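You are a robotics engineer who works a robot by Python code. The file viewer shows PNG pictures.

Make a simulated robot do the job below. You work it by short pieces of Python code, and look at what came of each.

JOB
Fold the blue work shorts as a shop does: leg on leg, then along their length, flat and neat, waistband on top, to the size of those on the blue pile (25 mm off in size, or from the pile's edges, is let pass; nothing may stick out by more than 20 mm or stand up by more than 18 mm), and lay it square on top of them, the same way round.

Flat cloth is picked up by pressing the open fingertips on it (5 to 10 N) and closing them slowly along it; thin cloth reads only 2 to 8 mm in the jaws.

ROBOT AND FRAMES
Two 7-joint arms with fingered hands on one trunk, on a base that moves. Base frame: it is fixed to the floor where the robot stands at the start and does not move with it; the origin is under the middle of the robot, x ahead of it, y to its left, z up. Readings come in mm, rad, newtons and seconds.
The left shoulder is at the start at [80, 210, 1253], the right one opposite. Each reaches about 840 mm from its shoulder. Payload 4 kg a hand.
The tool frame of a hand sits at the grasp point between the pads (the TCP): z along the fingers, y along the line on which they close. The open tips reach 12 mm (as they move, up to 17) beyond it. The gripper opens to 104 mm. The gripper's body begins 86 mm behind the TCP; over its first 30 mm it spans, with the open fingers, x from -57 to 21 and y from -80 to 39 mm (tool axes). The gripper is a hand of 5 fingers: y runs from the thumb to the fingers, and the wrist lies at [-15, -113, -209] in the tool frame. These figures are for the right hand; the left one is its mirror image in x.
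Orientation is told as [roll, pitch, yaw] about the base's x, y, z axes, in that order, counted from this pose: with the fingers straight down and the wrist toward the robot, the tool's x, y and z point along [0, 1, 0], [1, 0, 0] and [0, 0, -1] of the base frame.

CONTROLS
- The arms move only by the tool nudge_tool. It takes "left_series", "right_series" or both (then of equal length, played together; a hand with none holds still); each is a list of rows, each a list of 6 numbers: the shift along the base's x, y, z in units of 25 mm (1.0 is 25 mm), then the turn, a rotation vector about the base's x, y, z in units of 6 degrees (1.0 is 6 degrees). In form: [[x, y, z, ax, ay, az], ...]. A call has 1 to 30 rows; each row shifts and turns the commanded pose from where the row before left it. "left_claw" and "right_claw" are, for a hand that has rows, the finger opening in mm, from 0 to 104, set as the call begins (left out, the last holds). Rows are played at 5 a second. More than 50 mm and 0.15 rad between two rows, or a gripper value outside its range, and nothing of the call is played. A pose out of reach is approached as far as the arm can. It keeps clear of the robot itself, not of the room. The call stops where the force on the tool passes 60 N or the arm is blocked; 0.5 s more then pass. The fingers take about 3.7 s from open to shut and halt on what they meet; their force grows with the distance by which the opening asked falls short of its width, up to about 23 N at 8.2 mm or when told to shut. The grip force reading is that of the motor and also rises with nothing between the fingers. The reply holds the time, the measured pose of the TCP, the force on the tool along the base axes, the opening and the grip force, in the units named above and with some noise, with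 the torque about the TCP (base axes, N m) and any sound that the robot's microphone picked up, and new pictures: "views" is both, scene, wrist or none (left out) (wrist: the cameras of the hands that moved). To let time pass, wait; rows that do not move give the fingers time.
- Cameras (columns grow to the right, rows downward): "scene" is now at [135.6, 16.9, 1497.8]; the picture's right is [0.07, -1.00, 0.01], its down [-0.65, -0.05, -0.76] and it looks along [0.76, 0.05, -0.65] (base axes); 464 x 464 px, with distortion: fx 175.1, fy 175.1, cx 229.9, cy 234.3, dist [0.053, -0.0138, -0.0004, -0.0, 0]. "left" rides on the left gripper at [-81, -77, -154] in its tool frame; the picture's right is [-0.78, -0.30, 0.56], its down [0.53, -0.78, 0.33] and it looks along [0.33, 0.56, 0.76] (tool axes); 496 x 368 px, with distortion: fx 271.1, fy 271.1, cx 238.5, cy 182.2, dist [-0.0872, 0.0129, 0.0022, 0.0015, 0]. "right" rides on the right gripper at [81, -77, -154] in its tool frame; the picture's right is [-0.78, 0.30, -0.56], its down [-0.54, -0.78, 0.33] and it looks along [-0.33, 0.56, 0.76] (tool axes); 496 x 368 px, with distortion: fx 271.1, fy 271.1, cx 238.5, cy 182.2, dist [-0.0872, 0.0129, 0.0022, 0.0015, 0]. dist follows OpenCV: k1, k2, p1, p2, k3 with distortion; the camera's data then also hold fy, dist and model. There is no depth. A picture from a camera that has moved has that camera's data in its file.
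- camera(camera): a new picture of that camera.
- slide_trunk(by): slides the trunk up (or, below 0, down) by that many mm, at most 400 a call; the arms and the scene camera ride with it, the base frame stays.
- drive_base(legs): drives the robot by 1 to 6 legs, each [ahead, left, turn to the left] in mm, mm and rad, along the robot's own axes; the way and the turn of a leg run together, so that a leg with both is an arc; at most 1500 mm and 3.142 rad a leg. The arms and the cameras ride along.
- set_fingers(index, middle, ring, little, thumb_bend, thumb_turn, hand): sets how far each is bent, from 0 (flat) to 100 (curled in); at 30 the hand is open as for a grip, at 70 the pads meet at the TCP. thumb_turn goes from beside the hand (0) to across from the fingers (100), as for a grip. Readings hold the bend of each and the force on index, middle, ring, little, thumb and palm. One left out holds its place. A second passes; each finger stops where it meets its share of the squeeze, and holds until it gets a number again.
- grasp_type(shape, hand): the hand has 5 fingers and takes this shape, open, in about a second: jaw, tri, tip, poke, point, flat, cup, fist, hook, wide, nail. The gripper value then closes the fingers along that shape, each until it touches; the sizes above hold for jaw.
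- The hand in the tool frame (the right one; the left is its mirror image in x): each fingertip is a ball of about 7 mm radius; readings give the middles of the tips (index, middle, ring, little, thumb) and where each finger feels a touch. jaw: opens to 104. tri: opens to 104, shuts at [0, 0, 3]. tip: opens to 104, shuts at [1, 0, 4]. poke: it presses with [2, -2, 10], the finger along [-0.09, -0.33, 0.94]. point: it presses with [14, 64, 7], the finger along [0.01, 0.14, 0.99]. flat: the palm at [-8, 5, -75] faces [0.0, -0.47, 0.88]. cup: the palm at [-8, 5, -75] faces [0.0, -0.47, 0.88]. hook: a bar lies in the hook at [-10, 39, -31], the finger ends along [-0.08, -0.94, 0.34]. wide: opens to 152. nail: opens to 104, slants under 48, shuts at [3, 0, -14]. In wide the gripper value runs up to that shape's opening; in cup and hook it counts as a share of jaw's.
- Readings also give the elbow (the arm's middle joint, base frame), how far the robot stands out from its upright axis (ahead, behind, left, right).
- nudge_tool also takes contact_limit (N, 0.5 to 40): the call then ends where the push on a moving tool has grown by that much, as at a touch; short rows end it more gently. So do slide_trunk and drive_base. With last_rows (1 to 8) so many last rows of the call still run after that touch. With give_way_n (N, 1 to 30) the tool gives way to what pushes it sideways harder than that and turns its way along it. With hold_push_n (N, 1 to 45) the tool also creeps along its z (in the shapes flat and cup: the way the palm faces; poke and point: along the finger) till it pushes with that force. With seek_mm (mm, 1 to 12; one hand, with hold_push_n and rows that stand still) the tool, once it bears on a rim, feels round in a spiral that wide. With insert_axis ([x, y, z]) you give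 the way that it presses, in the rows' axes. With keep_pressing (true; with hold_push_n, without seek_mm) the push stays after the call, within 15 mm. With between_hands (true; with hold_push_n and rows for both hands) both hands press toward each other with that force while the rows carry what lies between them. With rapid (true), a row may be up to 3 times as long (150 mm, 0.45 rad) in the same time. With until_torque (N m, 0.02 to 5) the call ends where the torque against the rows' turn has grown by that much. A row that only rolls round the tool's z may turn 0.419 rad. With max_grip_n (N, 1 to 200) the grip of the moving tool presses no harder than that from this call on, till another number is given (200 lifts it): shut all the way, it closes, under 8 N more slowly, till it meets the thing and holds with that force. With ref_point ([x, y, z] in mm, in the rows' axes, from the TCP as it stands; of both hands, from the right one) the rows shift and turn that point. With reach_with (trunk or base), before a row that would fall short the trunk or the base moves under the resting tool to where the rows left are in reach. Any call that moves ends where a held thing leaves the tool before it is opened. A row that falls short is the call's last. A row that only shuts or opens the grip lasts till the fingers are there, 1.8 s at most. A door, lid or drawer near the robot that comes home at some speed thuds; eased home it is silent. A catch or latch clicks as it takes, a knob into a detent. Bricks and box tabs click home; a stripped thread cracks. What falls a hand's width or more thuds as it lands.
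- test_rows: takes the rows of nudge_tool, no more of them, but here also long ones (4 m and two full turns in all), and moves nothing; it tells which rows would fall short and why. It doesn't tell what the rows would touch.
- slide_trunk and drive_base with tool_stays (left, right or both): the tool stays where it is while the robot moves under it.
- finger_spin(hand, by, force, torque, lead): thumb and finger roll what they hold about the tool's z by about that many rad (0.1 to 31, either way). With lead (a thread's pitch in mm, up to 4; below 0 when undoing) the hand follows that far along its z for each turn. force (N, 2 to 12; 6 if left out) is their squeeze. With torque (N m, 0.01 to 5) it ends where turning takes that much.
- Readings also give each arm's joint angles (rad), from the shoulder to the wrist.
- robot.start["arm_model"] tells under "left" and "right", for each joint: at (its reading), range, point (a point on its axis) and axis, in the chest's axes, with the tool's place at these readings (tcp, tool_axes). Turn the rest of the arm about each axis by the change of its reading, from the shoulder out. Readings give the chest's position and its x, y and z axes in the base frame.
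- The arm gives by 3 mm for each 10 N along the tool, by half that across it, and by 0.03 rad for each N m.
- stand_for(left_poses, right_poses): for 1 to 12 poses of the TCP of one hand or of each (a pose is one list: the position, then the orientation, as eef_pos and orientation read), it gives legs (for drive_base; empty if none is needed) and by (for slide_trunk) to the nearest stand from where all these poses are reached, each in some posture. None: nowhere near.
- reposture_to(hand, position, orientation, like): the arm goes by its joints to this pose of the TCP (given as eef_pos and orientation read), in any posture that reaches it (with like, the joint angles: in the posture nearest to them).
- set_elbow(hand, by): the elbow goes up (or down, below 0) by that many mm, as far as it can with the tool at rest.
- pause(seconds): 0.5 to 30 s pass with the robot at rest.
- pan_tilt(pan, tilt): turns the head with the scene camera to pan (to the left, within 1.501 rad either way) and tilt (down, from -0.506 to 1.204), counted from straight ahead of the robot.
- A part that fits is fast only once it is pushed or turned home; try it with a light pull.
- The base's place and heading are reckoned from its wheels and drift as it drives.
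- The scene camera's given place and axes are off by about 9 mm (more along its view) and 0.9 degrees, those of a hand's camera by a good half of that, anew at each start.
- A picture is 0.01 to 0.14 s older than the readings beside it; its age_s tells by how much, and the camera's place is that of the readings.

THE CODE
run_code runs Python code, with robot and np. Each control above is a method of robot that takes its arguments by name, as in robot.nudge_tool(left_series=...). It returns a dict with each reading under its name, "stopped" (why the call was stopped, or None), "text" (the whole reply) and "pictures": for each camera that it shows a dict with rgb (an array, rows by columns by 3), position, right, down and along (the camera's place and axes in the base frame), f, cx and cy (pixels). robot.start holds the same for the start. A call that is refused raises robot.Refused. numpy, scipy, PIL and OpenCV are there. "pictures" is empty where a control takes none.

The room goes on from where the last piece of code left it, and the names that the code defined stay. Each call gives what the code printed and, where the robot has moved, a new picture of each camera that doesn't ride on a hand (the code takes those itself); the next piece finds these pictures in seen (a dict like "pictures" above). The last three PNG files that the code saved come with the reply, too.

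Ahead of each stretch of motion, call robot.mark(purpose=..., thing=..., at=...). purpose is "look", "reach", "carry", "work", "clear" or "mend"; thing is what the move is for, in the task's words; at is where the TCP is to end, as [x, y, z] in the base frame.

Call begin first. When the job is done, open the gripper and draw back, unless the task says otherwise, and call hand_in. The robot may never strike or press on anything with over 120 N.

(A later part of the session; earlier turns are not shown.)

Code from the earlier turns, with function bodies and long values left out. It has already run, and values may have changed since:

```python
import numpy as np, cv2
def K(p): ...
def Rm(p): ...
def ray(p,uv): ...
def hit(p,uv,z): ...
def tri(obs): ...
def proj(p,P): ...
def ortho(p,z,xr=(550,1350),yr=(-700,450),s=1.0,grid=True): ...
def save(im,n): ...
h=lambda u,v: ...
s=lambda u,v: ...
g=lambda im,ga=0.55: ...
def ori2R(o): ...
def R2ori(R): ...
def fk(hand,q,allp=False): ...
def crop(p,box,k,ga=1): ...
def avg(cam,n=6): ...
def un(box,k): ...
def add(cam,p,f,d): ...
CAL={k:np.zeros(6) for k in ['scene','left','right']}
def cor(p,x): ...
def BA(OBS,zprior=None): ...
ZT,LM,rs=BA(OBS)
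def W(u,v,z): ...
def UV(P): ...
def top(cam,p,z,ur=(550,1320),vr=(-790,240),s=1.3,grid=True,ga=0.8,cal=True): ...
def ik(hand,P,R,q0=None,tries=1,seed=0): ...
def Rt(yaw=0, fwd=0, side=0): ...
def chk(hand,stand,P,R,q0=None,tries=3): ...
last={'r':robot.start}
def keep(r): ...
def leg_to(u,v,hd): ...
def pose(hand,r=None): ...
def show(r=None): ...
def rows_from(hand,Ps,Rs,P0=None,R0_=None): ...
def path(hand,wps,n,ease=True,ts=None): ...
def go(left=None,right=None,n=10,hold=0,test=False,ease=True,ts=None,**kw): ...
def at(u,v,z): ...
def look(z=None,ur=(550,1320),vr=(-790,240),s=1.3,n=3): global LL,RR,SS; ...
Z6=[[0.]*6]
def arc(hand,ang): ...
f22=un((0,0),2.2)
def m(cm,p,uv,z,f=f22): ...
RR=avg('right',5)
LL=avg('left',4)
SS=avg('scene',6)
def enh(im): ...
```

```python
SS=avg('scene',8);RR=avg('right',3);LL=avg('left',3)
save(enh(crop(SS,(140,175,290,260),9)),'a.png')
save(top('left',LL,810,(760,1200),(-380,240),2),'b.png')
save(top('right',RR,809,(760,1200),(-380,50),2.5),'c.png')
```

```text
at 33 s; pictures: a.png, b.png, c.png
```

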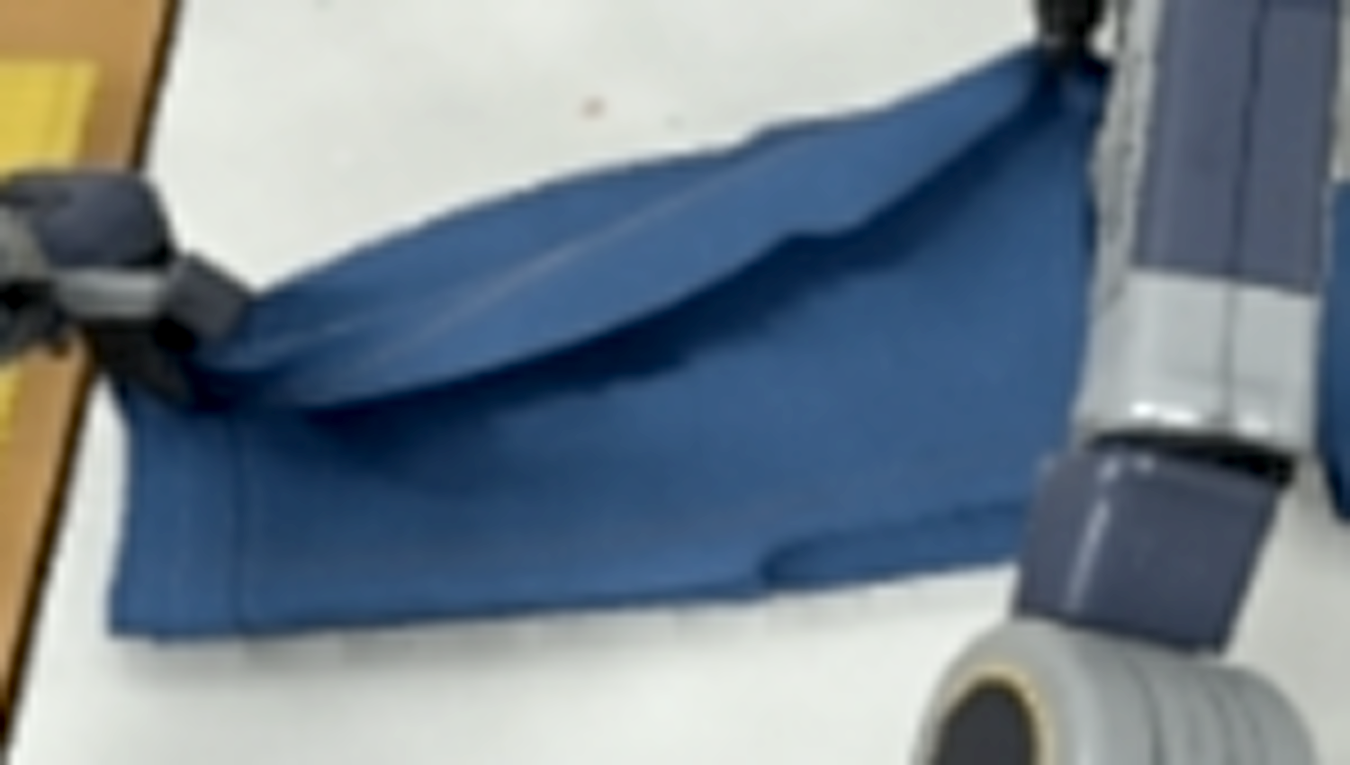

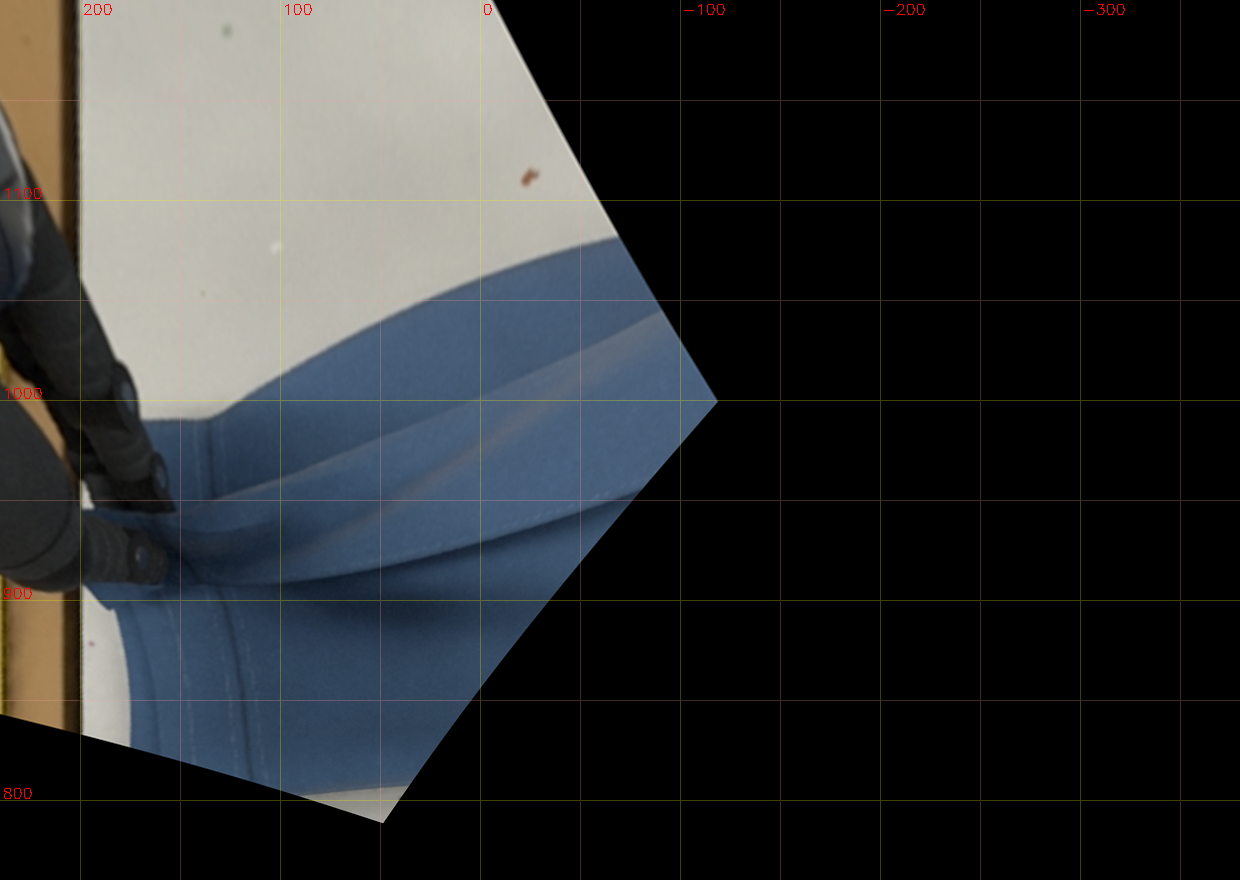

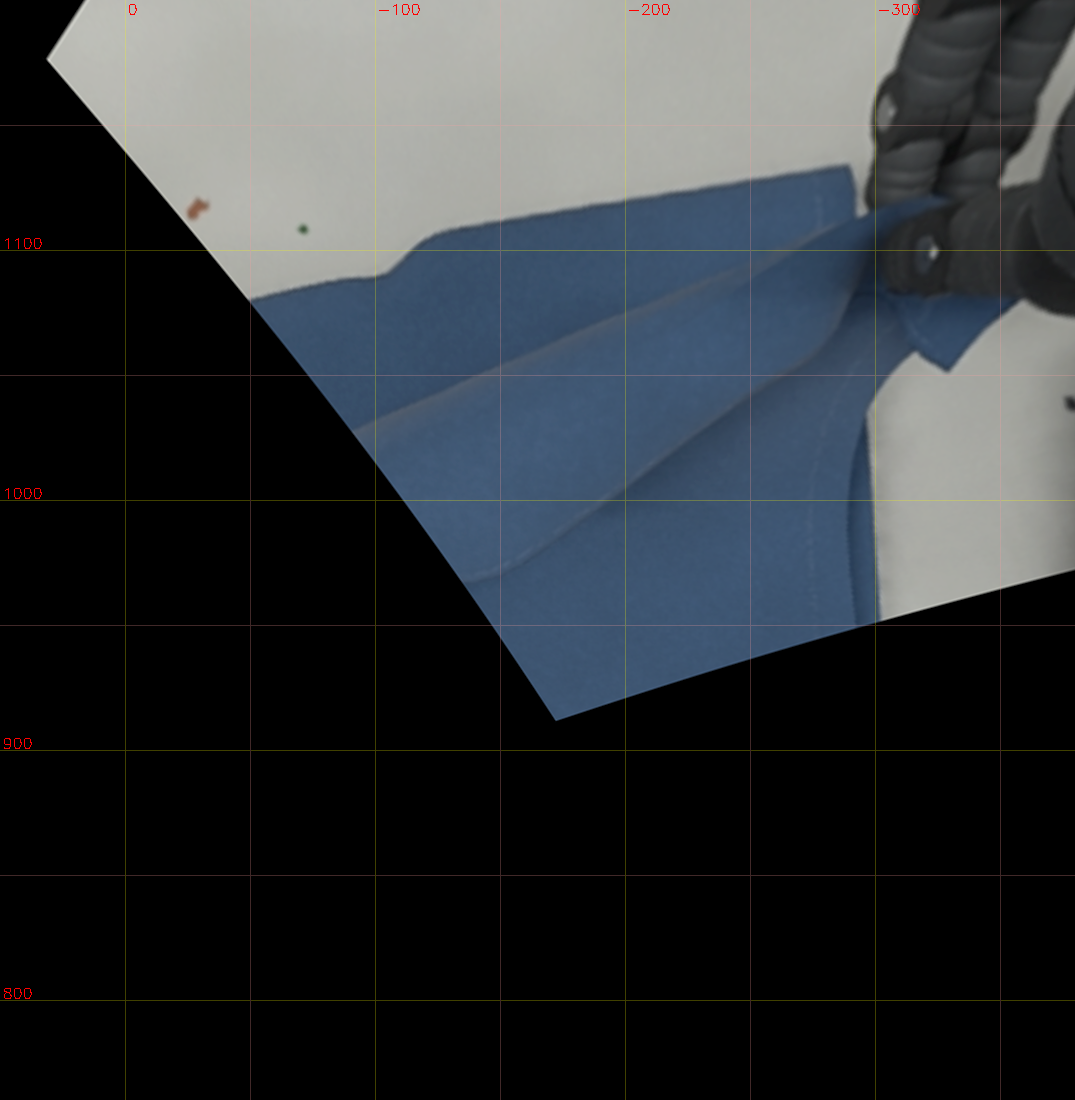

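```python
A=dict(left=[((862,140,908),Rt()),((808,136,938),None)],right=[((950,-263,995),Rt()),((836,-270,1058),None)],n=14)
go(**A,test=True)
robot.mark(purpose="mend",thing="blue work shorts",at=at(836,-270,1058))
r=go(**A,ts=np.array([0,.5,1]))
look(ur=(700,1250),vr=(-420,240),s=2)
```

```text
every row is in reach
left fingertips at the last pose, as now bent (base frame): [[764.0, 307.0, 934.0], [760.0, 322.0, 934.0], [750.0, 338.0, 939.0], [749.0, 353.0, 951.0], [747.0, 308.0, 935.0]]
right fingertips at the last pose, as now bent (base frame): [[882.0, -69.0, 1055.0], [881.0, -85.0, 1053.0], [883.0, -105.0, 1058.0], [887.0, -120.0, 1070.0], [869.0, -76.0, 1056.0]]
t 37.2 stopped None
left [806.7 135.7 938.9] z [ 0.    0.01 -1.  ] y [1.   0.01 0.  ] F [0.7, -0.3, -0.6] gap 0.0 22.7 [0.1, 0.0, 0.0, 0.1, 0.0, 0.0] q [1.796, 0.574, -1.745, 2.224, 0.454, -1.396, 0.265] elb [ 442.  234. 1004.]
right [ 836.2 -270.2 1058.6] z [-0.  0. -1.] y [ 1. -0. -0.] F [-0.7, 0.3, -0.3] gap 0.0 22.7 [0.0, 0.1, 0.1, 0.0, 0.0, 0.0] q [-0.857, 0.646, 0.693, 2.231, -0.522, -1.991, -0.262] elb [ 601. -208. 1005.]
base [ 420.2 -134.     0. ] 0.1 chest z 1253.8
at 38 s; pictures: scene, a.png, b.png, c.png
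```

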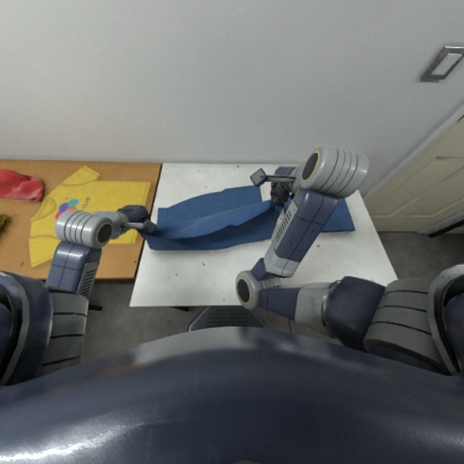

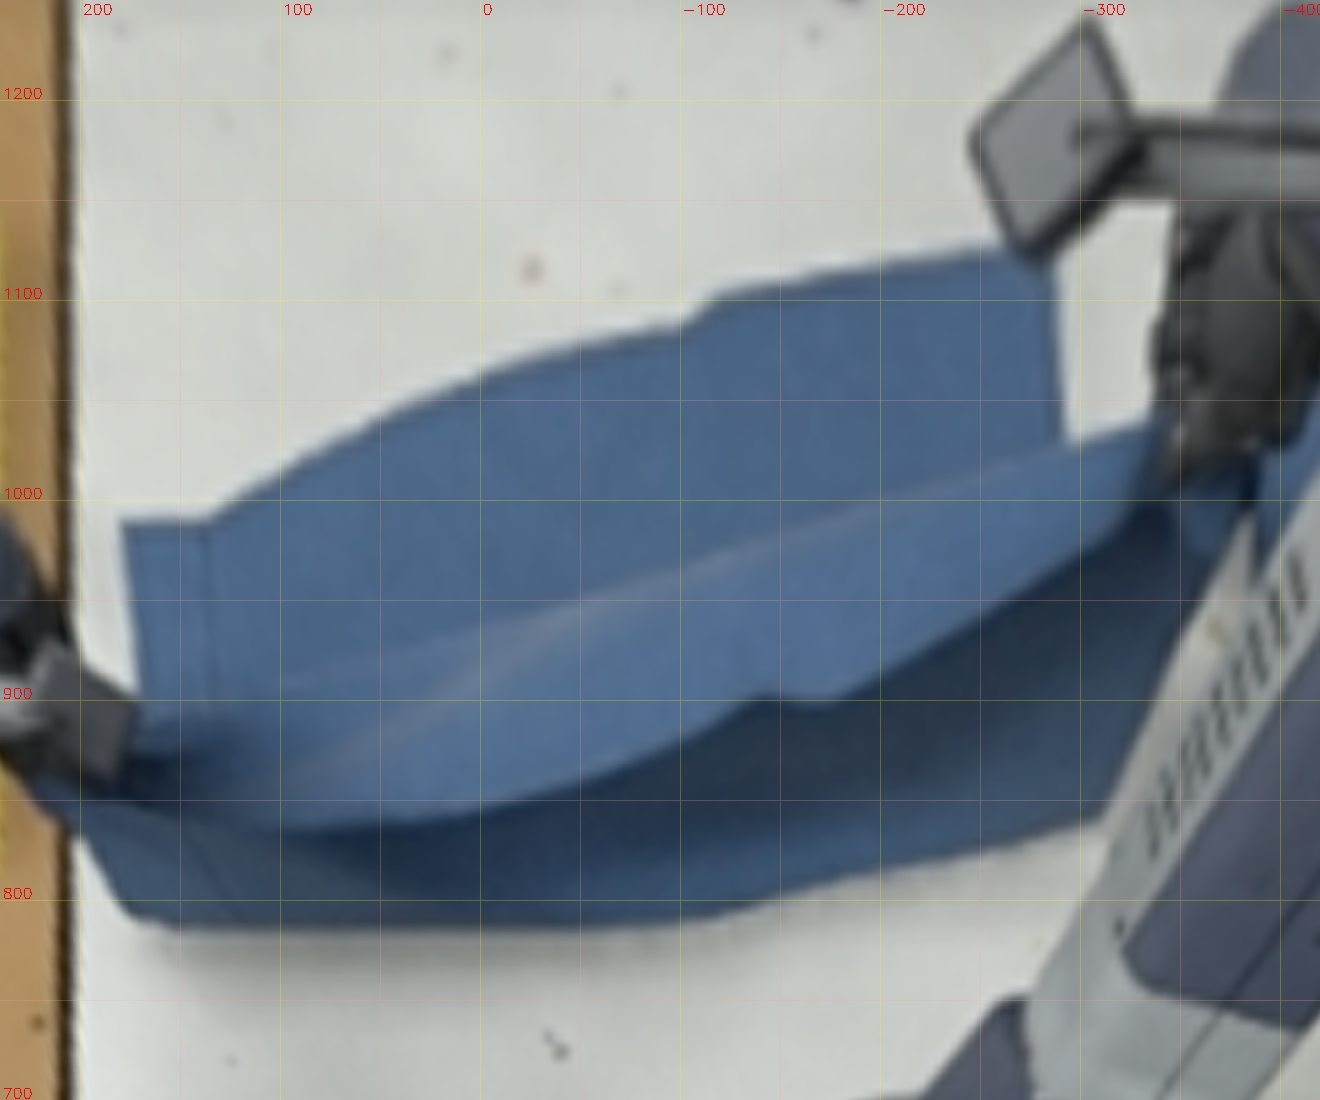

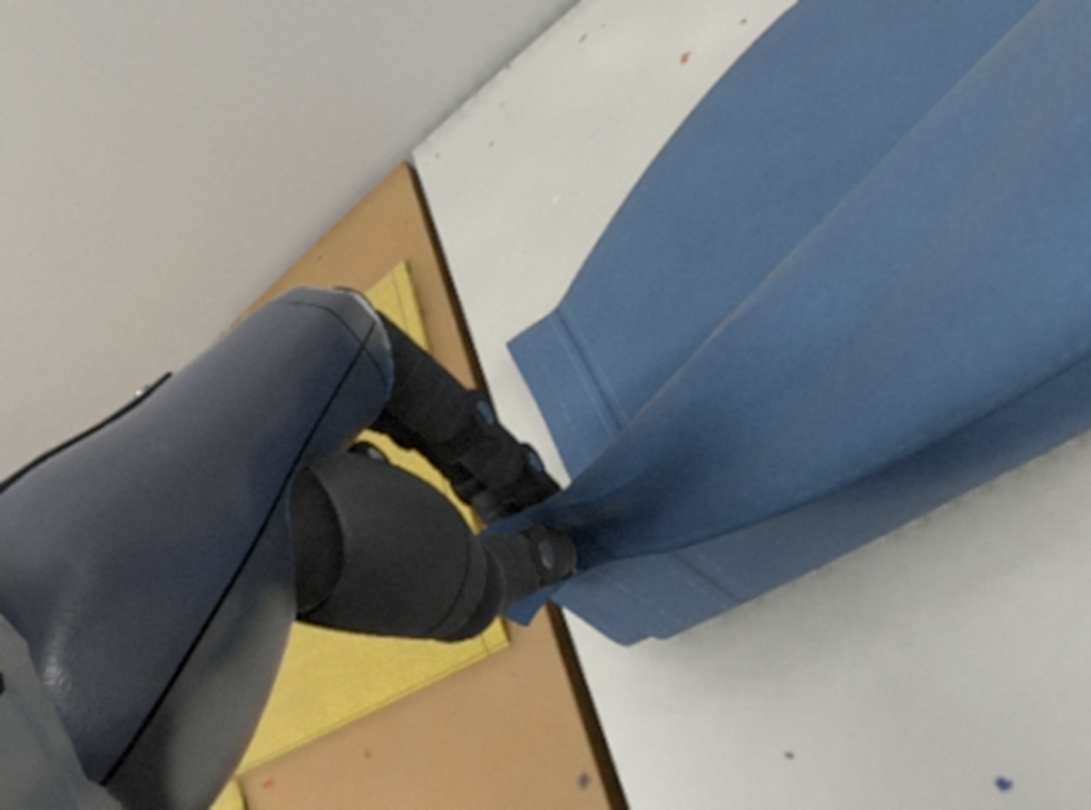

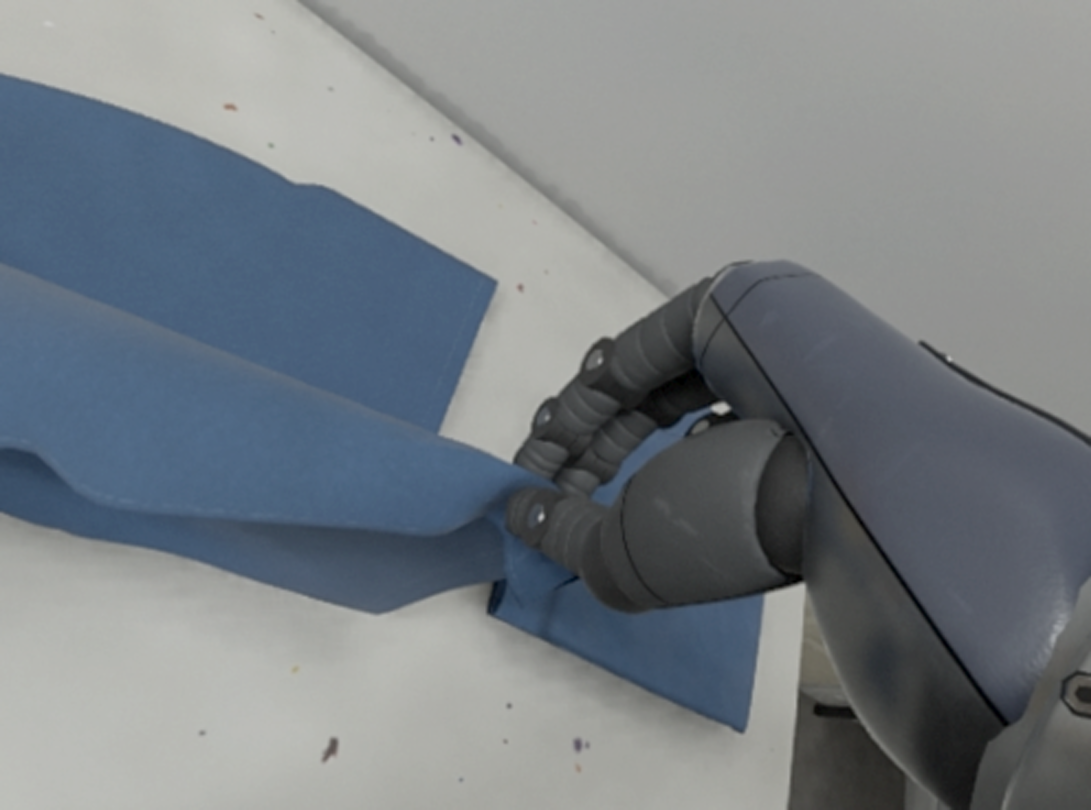

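```python
print('corner at z',[m('right',RR,(380,614),z) for z in (810,825,840)])
print(m('left',LL,(506,343),807),m('right',RR,(499,282),807))
robot.mark(purpose="work",thing="blue work shorts",at=at(922,-265,1001))
r=go(left=[((833,138,927),Rt()),((861,139,910),None)],right=[((876,-268,1037),Rt()),((922,-265,1001),None)],n=9,ts=np.array([0,.45,1]))
look(ur=(700,1250),vr=(-420,240),s=2)
```

```text
corner at z [array([ 828.6, -315.7,  810. ]), array([ 826., -311.,  825.]), array([ 823.3, -306.3,  840. ])]
[994.8 180.2 807. ] [1135.2 -290.3  807. ]
t 40.2 stopped None
left [861.3 139.1 909.6] z [-0. -0. -1.] y [ 1. -0. -0.] F [0.7, -0.9, -0.4] gap 0.0 23.4 [0.0, 0.0, 0.0, 0.1, 0.1, 0.1] q [1.541, 0.562, -1.574, 1.997, 0.443, -1.3, 0.258] elb [ 483.  238. 1000.]
right [ 922.4 -265.1 1000.8] z [ 0.   -0.01 -1.  ] y [ 1. -0.  0.] F [-1.7, -1.0, -0.6] gap 0.0 23.2 [0.0, 0.0, 0.0, 0.0, 0.0, 0.0] q [-0.808, 0.611, 0.768, 1.908, -0.412, -1.655, -0.188] elb [ 601. -217. 1000.]
base [ 420.2 -134.     0. ] 0.1 chest z 1254.1
at 40 s; pictures: scene, a.png, b.png, c.png
```

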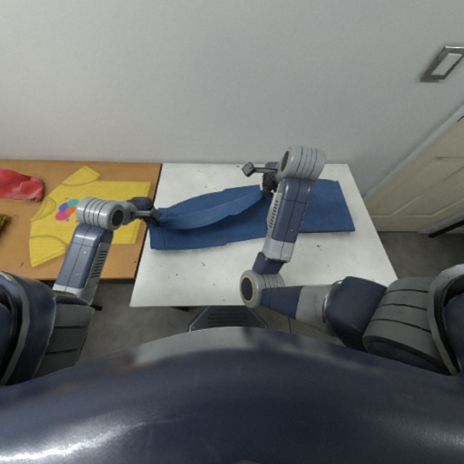

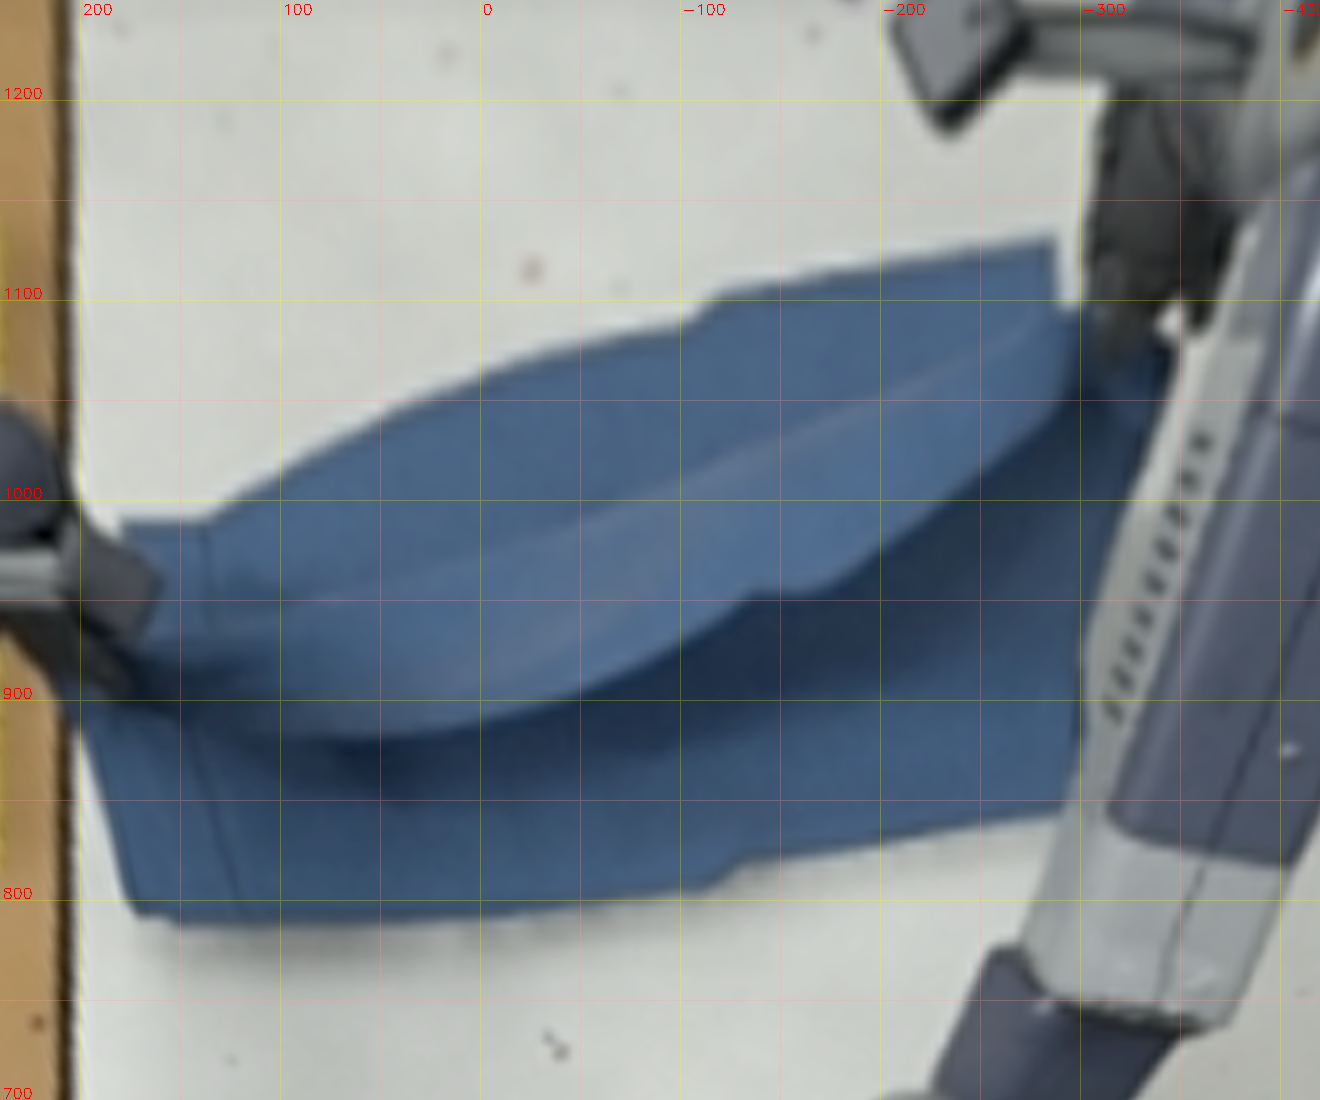

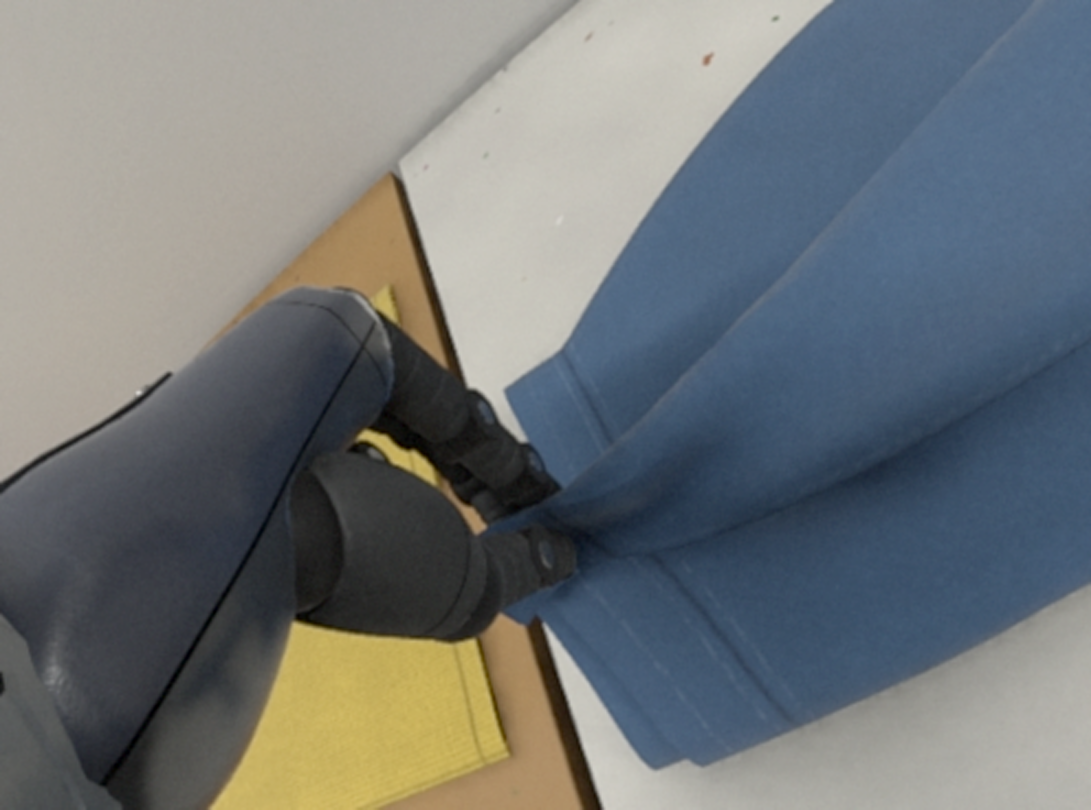

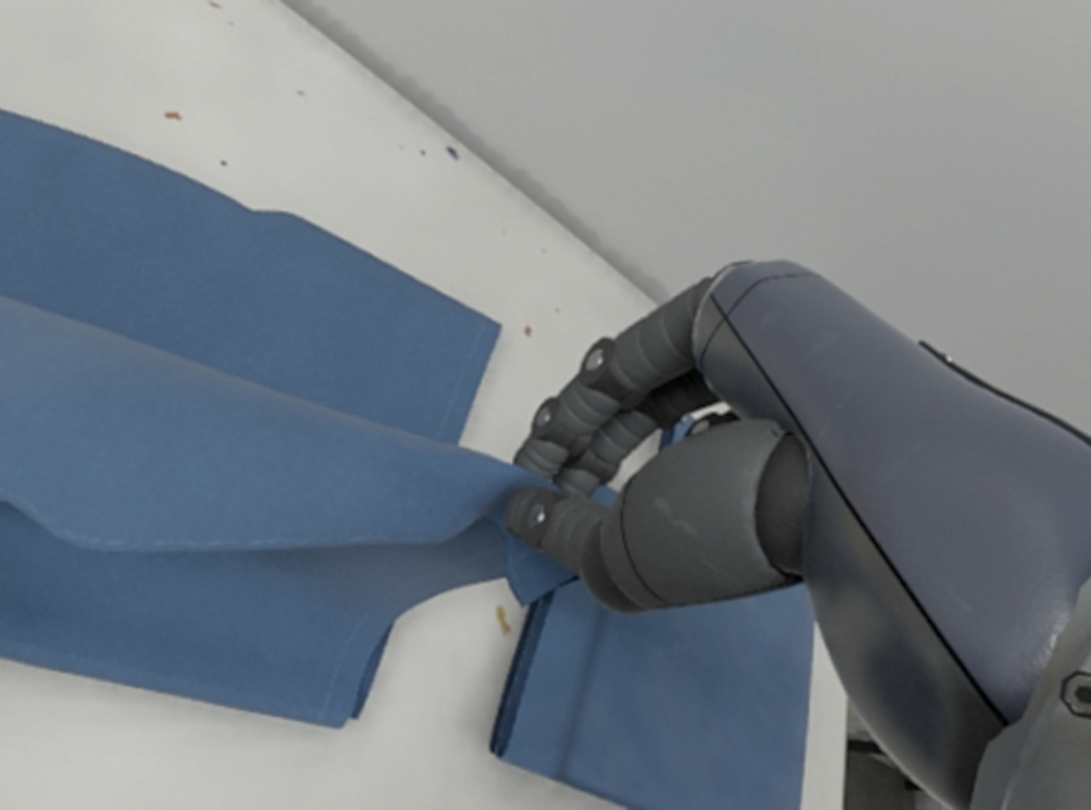

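```python
print(m('right',RR,(343,728),809),m('right',RR,(358,718),807))
crop0=enh(crop(RR,(0,220,260,368),4))
robot.mark(purpose="work",thing="blue work shorts",at=at(1062,-259,850))
r=go(left=[((893,141,880),Rt()),((917,143,840),None)],right=[((1016,-261,919),Rt()),((1062,-259,852),None)],n=14,ts=np.array([0,.58,1]))
look(ur=(700,1250),vr=(-420,240),s=2)
```

```text
[ 845. -301.  809.] [ 852.3 -307.3  807. ]
t 43.6 stopped None
left [917.3 142.7 840.1] z [ 0.  0. -1.] y [ 1. -0.  0.] F [1.4, -0.4, 1.0] gap 0.0 23.3 [0.0, 0.0, 0.1, 0.0, 0.0, 0.0] q [1.34, 0.55, -1.508, 1.674, 0.394, -1.058, 0.258] elb [515. 234. 997.]
right [1062.1 -258.9  851.6] z [-0.  0. -1.] y [ 1.  0. -0.] F [-2.6, 0.4, -0.4] gap 0.0 22.8 [0.0, 0.1, 0.0, 0.0, 0.0, 0.1] q [-0.555, 0.721, 0.771, 1.107, -0.394, -1.016, -0.138] elb [ 652. -231. 1019.]
base [ 420.2 -134.     0. ] 0.1 chest z 1253.5
at 44 s; pictures: scene, a.png, b.png, c.png
```

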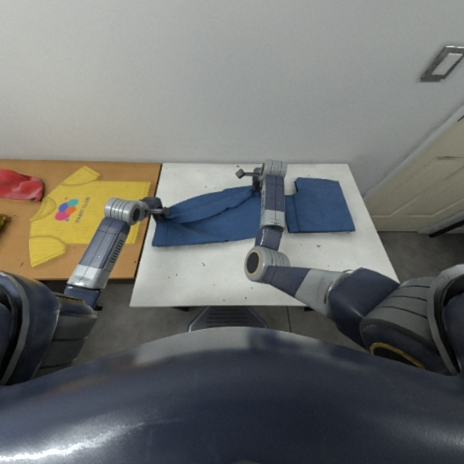

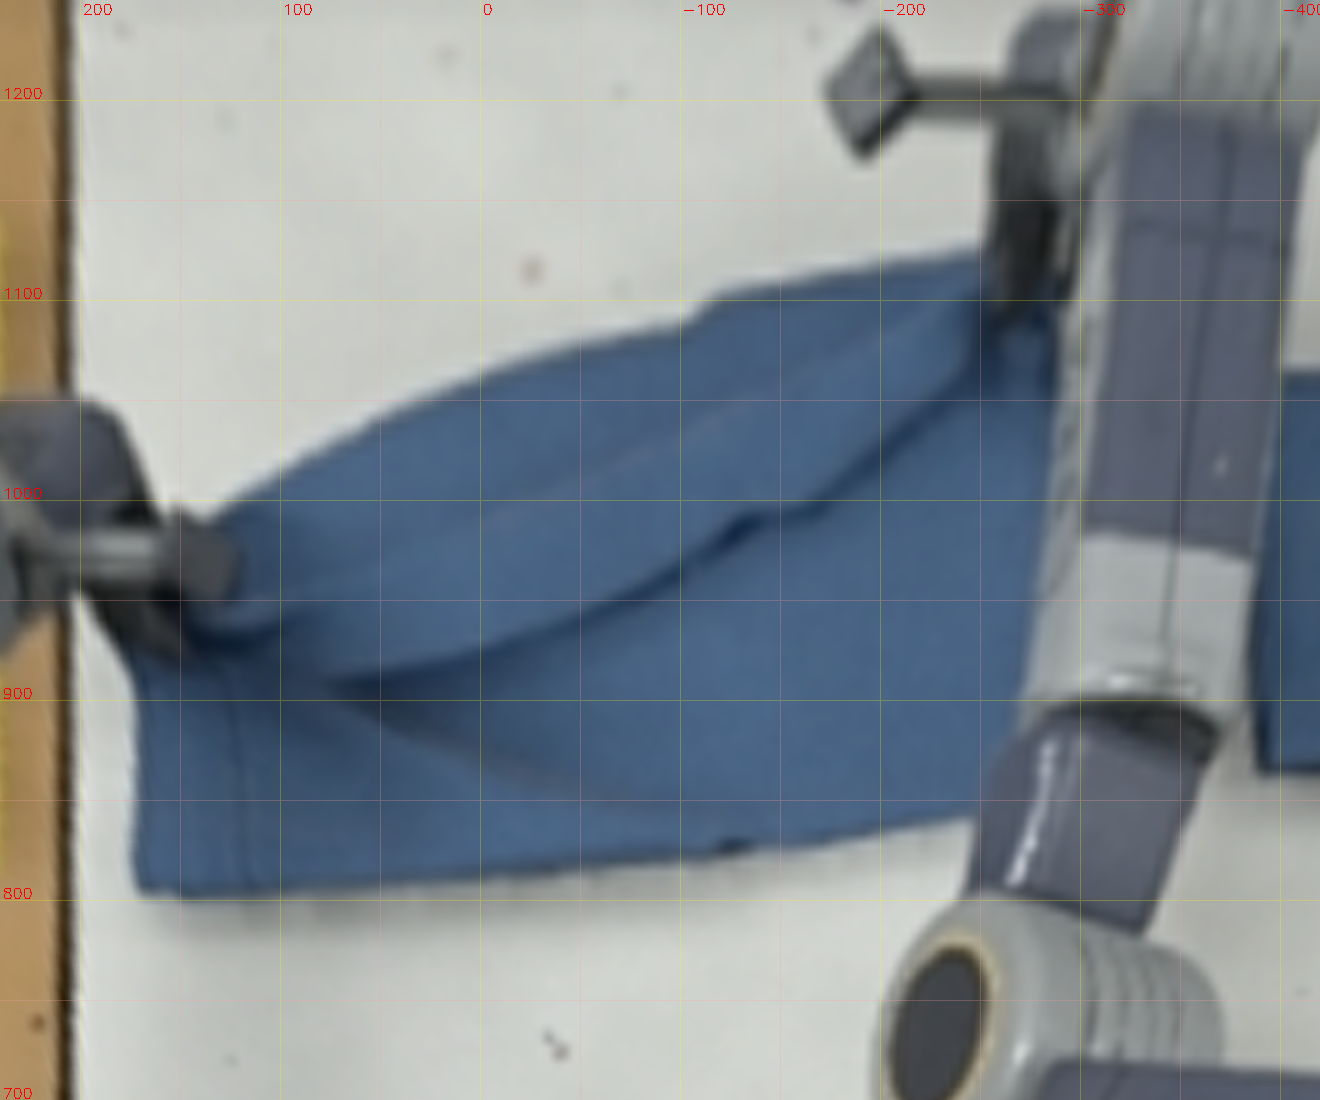

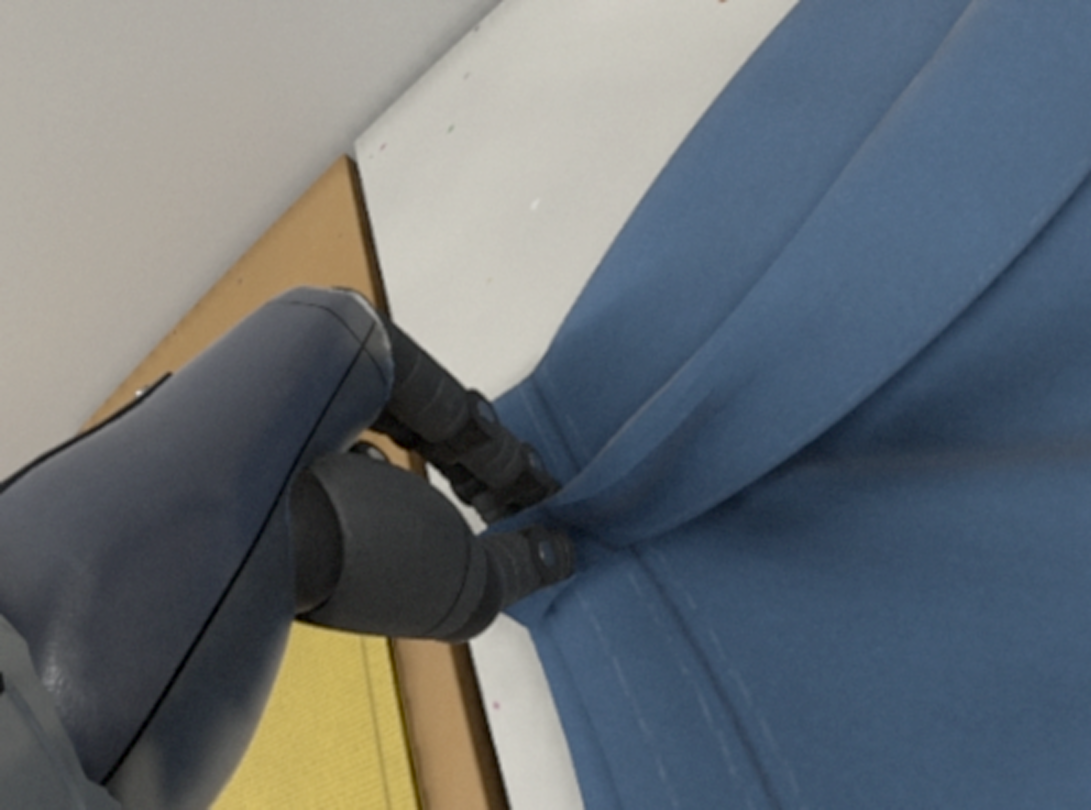

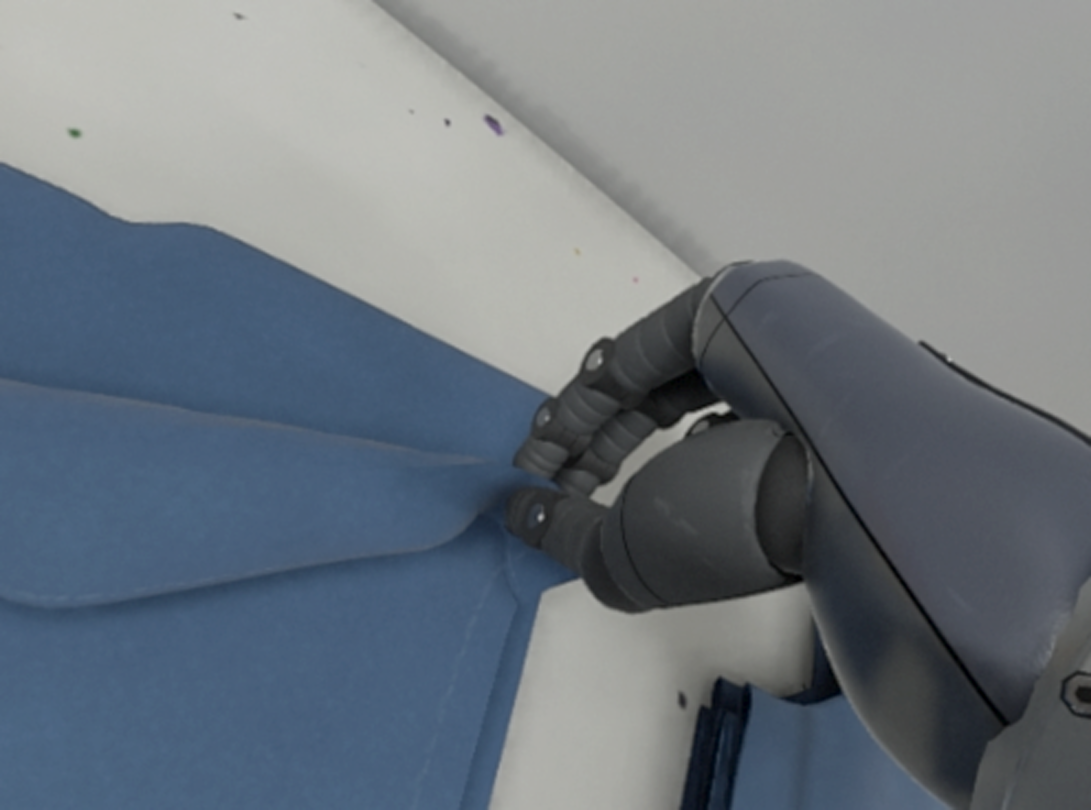

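```python
r=go(left=[((913,142,828),Rt())],right=[((1064,-261,828),Rt())],n=4)
robot.mark(purpose="clear",thing="blue work shorts",at=at(1064,-261,828))
r=keep(robot.nudge_tool(left_series=Z6*3,right_series=Z6*3,left_claw=70,right_claw=70));show()
look(ur=(700,1250),vr=(-420,240),s=2)
```

```text
t 45.2 stopped None
left [912.6 142.1 828.5] z [-0.  0. -1.] y [ 1. -0. -0.] F [1.6, -0.5, 2.1] gap 0.0 23.4 [0.1, 0.0, 0.1, 0.0, 0.0, 0.0] q [1.368, 0.527, -1.534, 1.658, 0.38, -1.037, 0.244] elb [509. 228. 994.]
right [1063.7 -261.3  828.5] z [-0.  0. -1.] y [ 1.  0. -0.] F [-1.2, 0.6, 0.9] gap 0.0 23.2 [0.0, 0.0, 0.0, 0.0, 0.1, 0.0] q [-0.536, 0.705, 0.771, 1.044, -0.386, -0.946, -0.134] elb [ 651. -236. 1016.]
base [ 420.3 -133.9    0. ] 0.1 chest z 1253.5
t 46.8 stopped None
left [912.4 142.4 828.4] z [-0.  0. -1.] y [ 1. -0. -0.] F [0.5, 0.2, 1.7] gap 68.4 0.1 [0.0, 0.0, 0.1, 0.1, 0.1, 0.0] q [1.368, 0.527, -1.534, 1.658, 0.38, -1.037, 0.243] elb [509. 229. 994.]
right [1063.8 -261.5  828.7] z [-0.  0. -1.] y [ 1.  0. -0.] F [-0.3, -0.5, 0.3] gap 71.5 0.0 [0.0, 0.0, 0.0, 0.0, 0.1, 0.0] q [-0.536, 0.705, 0.771, 1.044, -0.386, -0.946, -0.134] elb [ 651. -236. 1016.]
base [ 420.2 -134.     0. ] 0.1 chest z 1253.5
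at 47 s; pictures: scene, a.png, b.png, c.png
```

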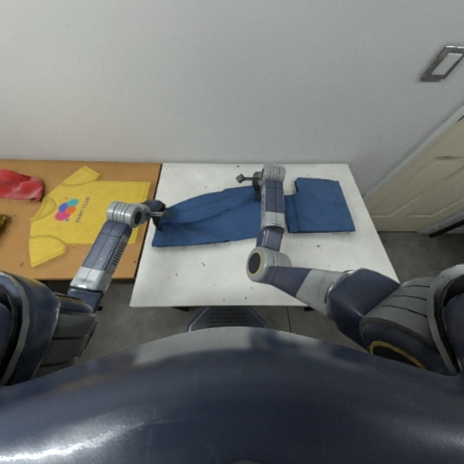

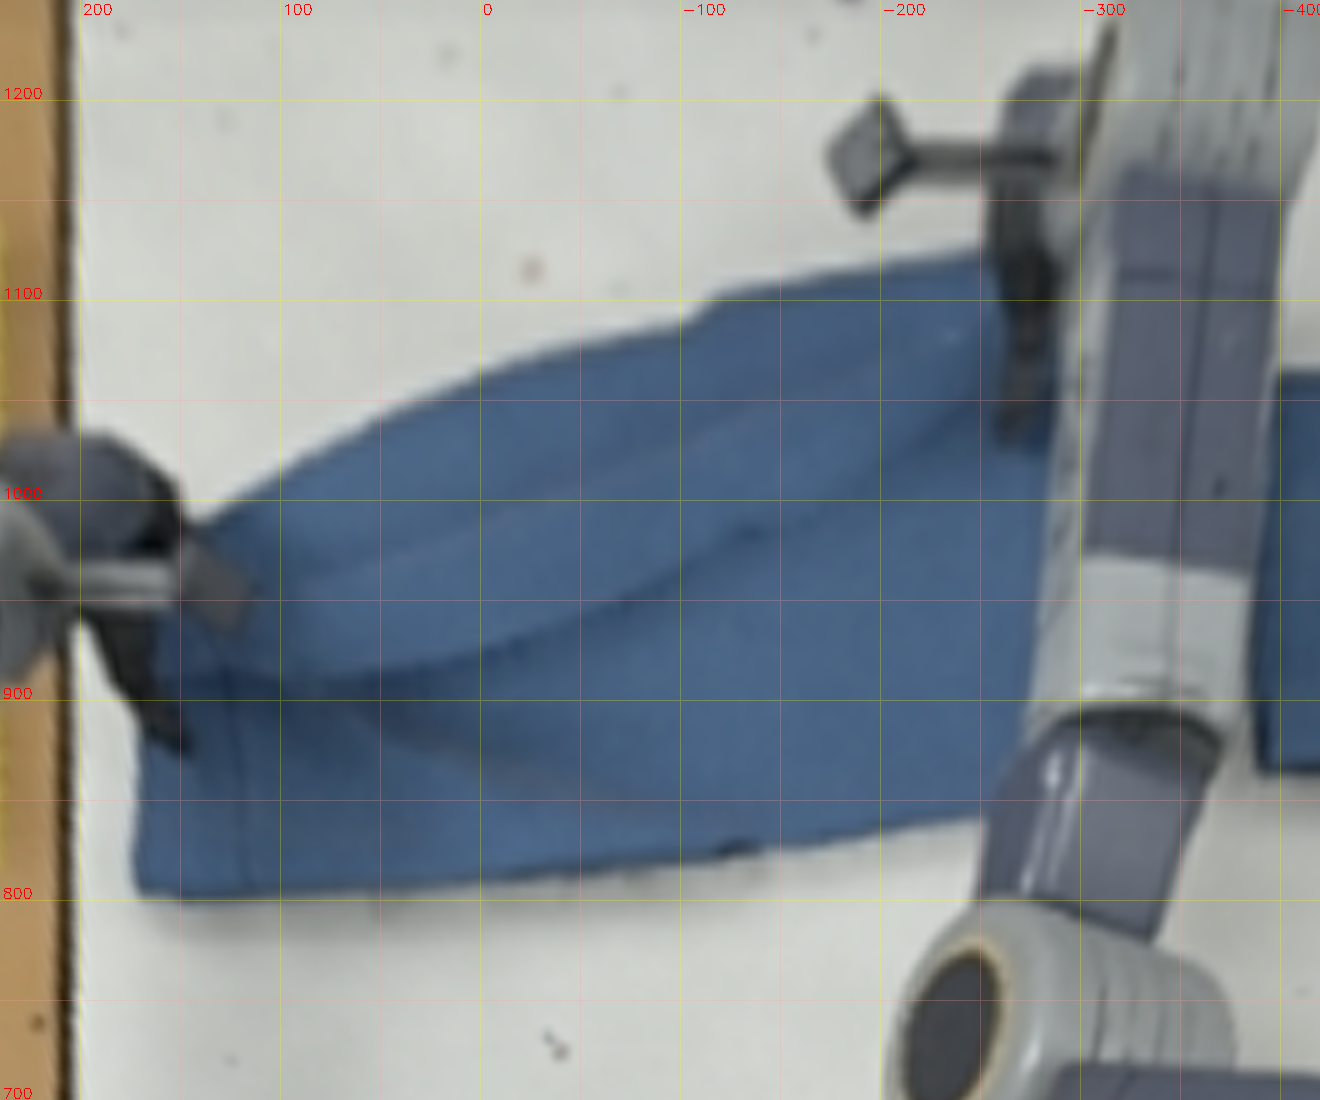

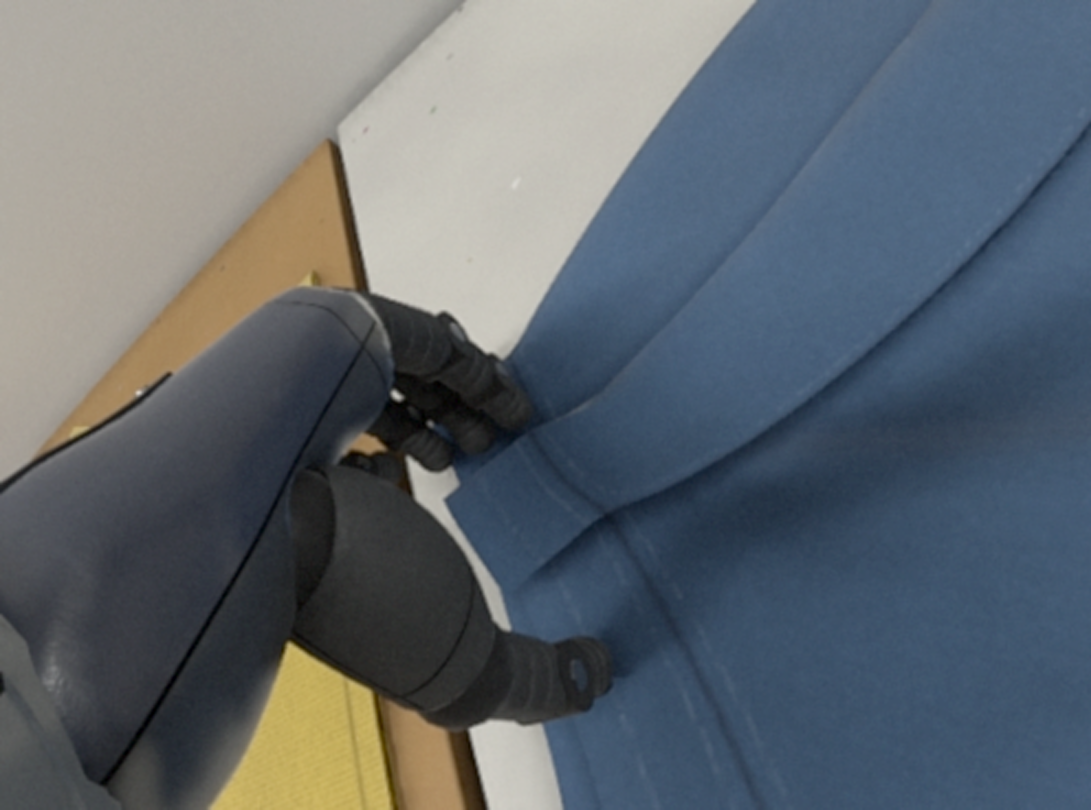

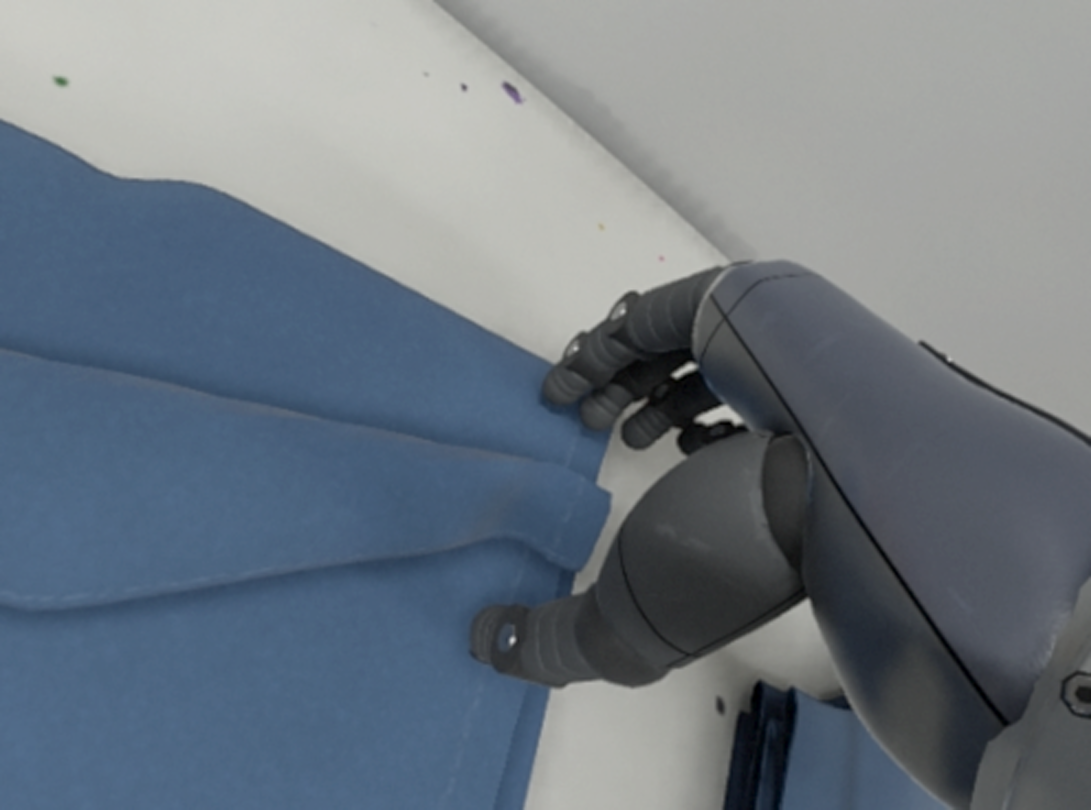

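```python
SS=avg('scene',6);LL=avg('left',3);RR=avg('right',3)
def sc_uv(u,v,z=None): return proj(cor(SS,CAL['scene']),W(u,v,z or ZT+3))[0]
def t2_(cm,p,uv,ouv):
    x,e=tri([(cor(p,CAL[cm]),f22(*uv)),(cor(SS,CAL['scene']),sc_uv(*ouv))]);return UV(x).round(1),np.round(e,1)
print('left stitch at flap edge',t2_('left',LL,(607,513),(912,128)))
print('right notch',t2_('right',RR,(40,611),(989,-165)))
for z in (812,820,830):
    print(z,'L corner',m('left',LL,(530,578),z),'L fold',m('left',LL,(444,500),z),'R corner',m('right',RR,(577,572),z),'R fold',m('right',RR,(611,495),z),'R edge',m('right',RR,(500,537),z))
print(last['r']['left_fingertips'],last['r']['right_fingertips'])
save(top('left',LL,815,(800,1120),(-100,220),3),'b.png');save(top('right',RR,815,(900,1200),(-350,-30),3),'c.png')
```

```text
left stitch at flap edge (array([907.3, 122.8, 817.8]), array([1.9, 1.9]))
right notch (array([ 982.2, -163.2,  819.9]), array([1.4, 1.4]))
812 L corner [903.2 157.1 812. ] L fold [947.6 183.2 812. ] R corner [1056.3 -293.9  812. ] R fold [1090.5 -299.4  812. ] R edge [1053.4 -261.3  812. ]
820 L corner [900.2 152.6 820. ] L fold [942.6 177.5 820. ] R corner [1052.9 -288.6  820. ] R fold [1085.5 -293.8  820. ] R edge [1050.2 -257.5  820. ]
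830 L corner [896.4 147.  830. ] L fold [936.2 170.3 830. ] R corner [1048.7 -281.9  830. ] R fold [1079.3 -286.8  830. ] R edge [1046.1 -252.8  830. ]
[[-6.2, 41.3, 4.1], [11.7, 41.4, 3.8], [28.1, 41.5, 0.9], [41.7, 40.4, -11.5], [0.0, -43.9, 3.6]] [[6.1, 41.4, 3.5], [-11.3, 41.9, 4.4], [-27.5, 43.2, 0.3], [-42.4, 42.6, -13.3], [0.2, -42.7, 3.5]]
at 47 s; pictures: b.png, c.png
```

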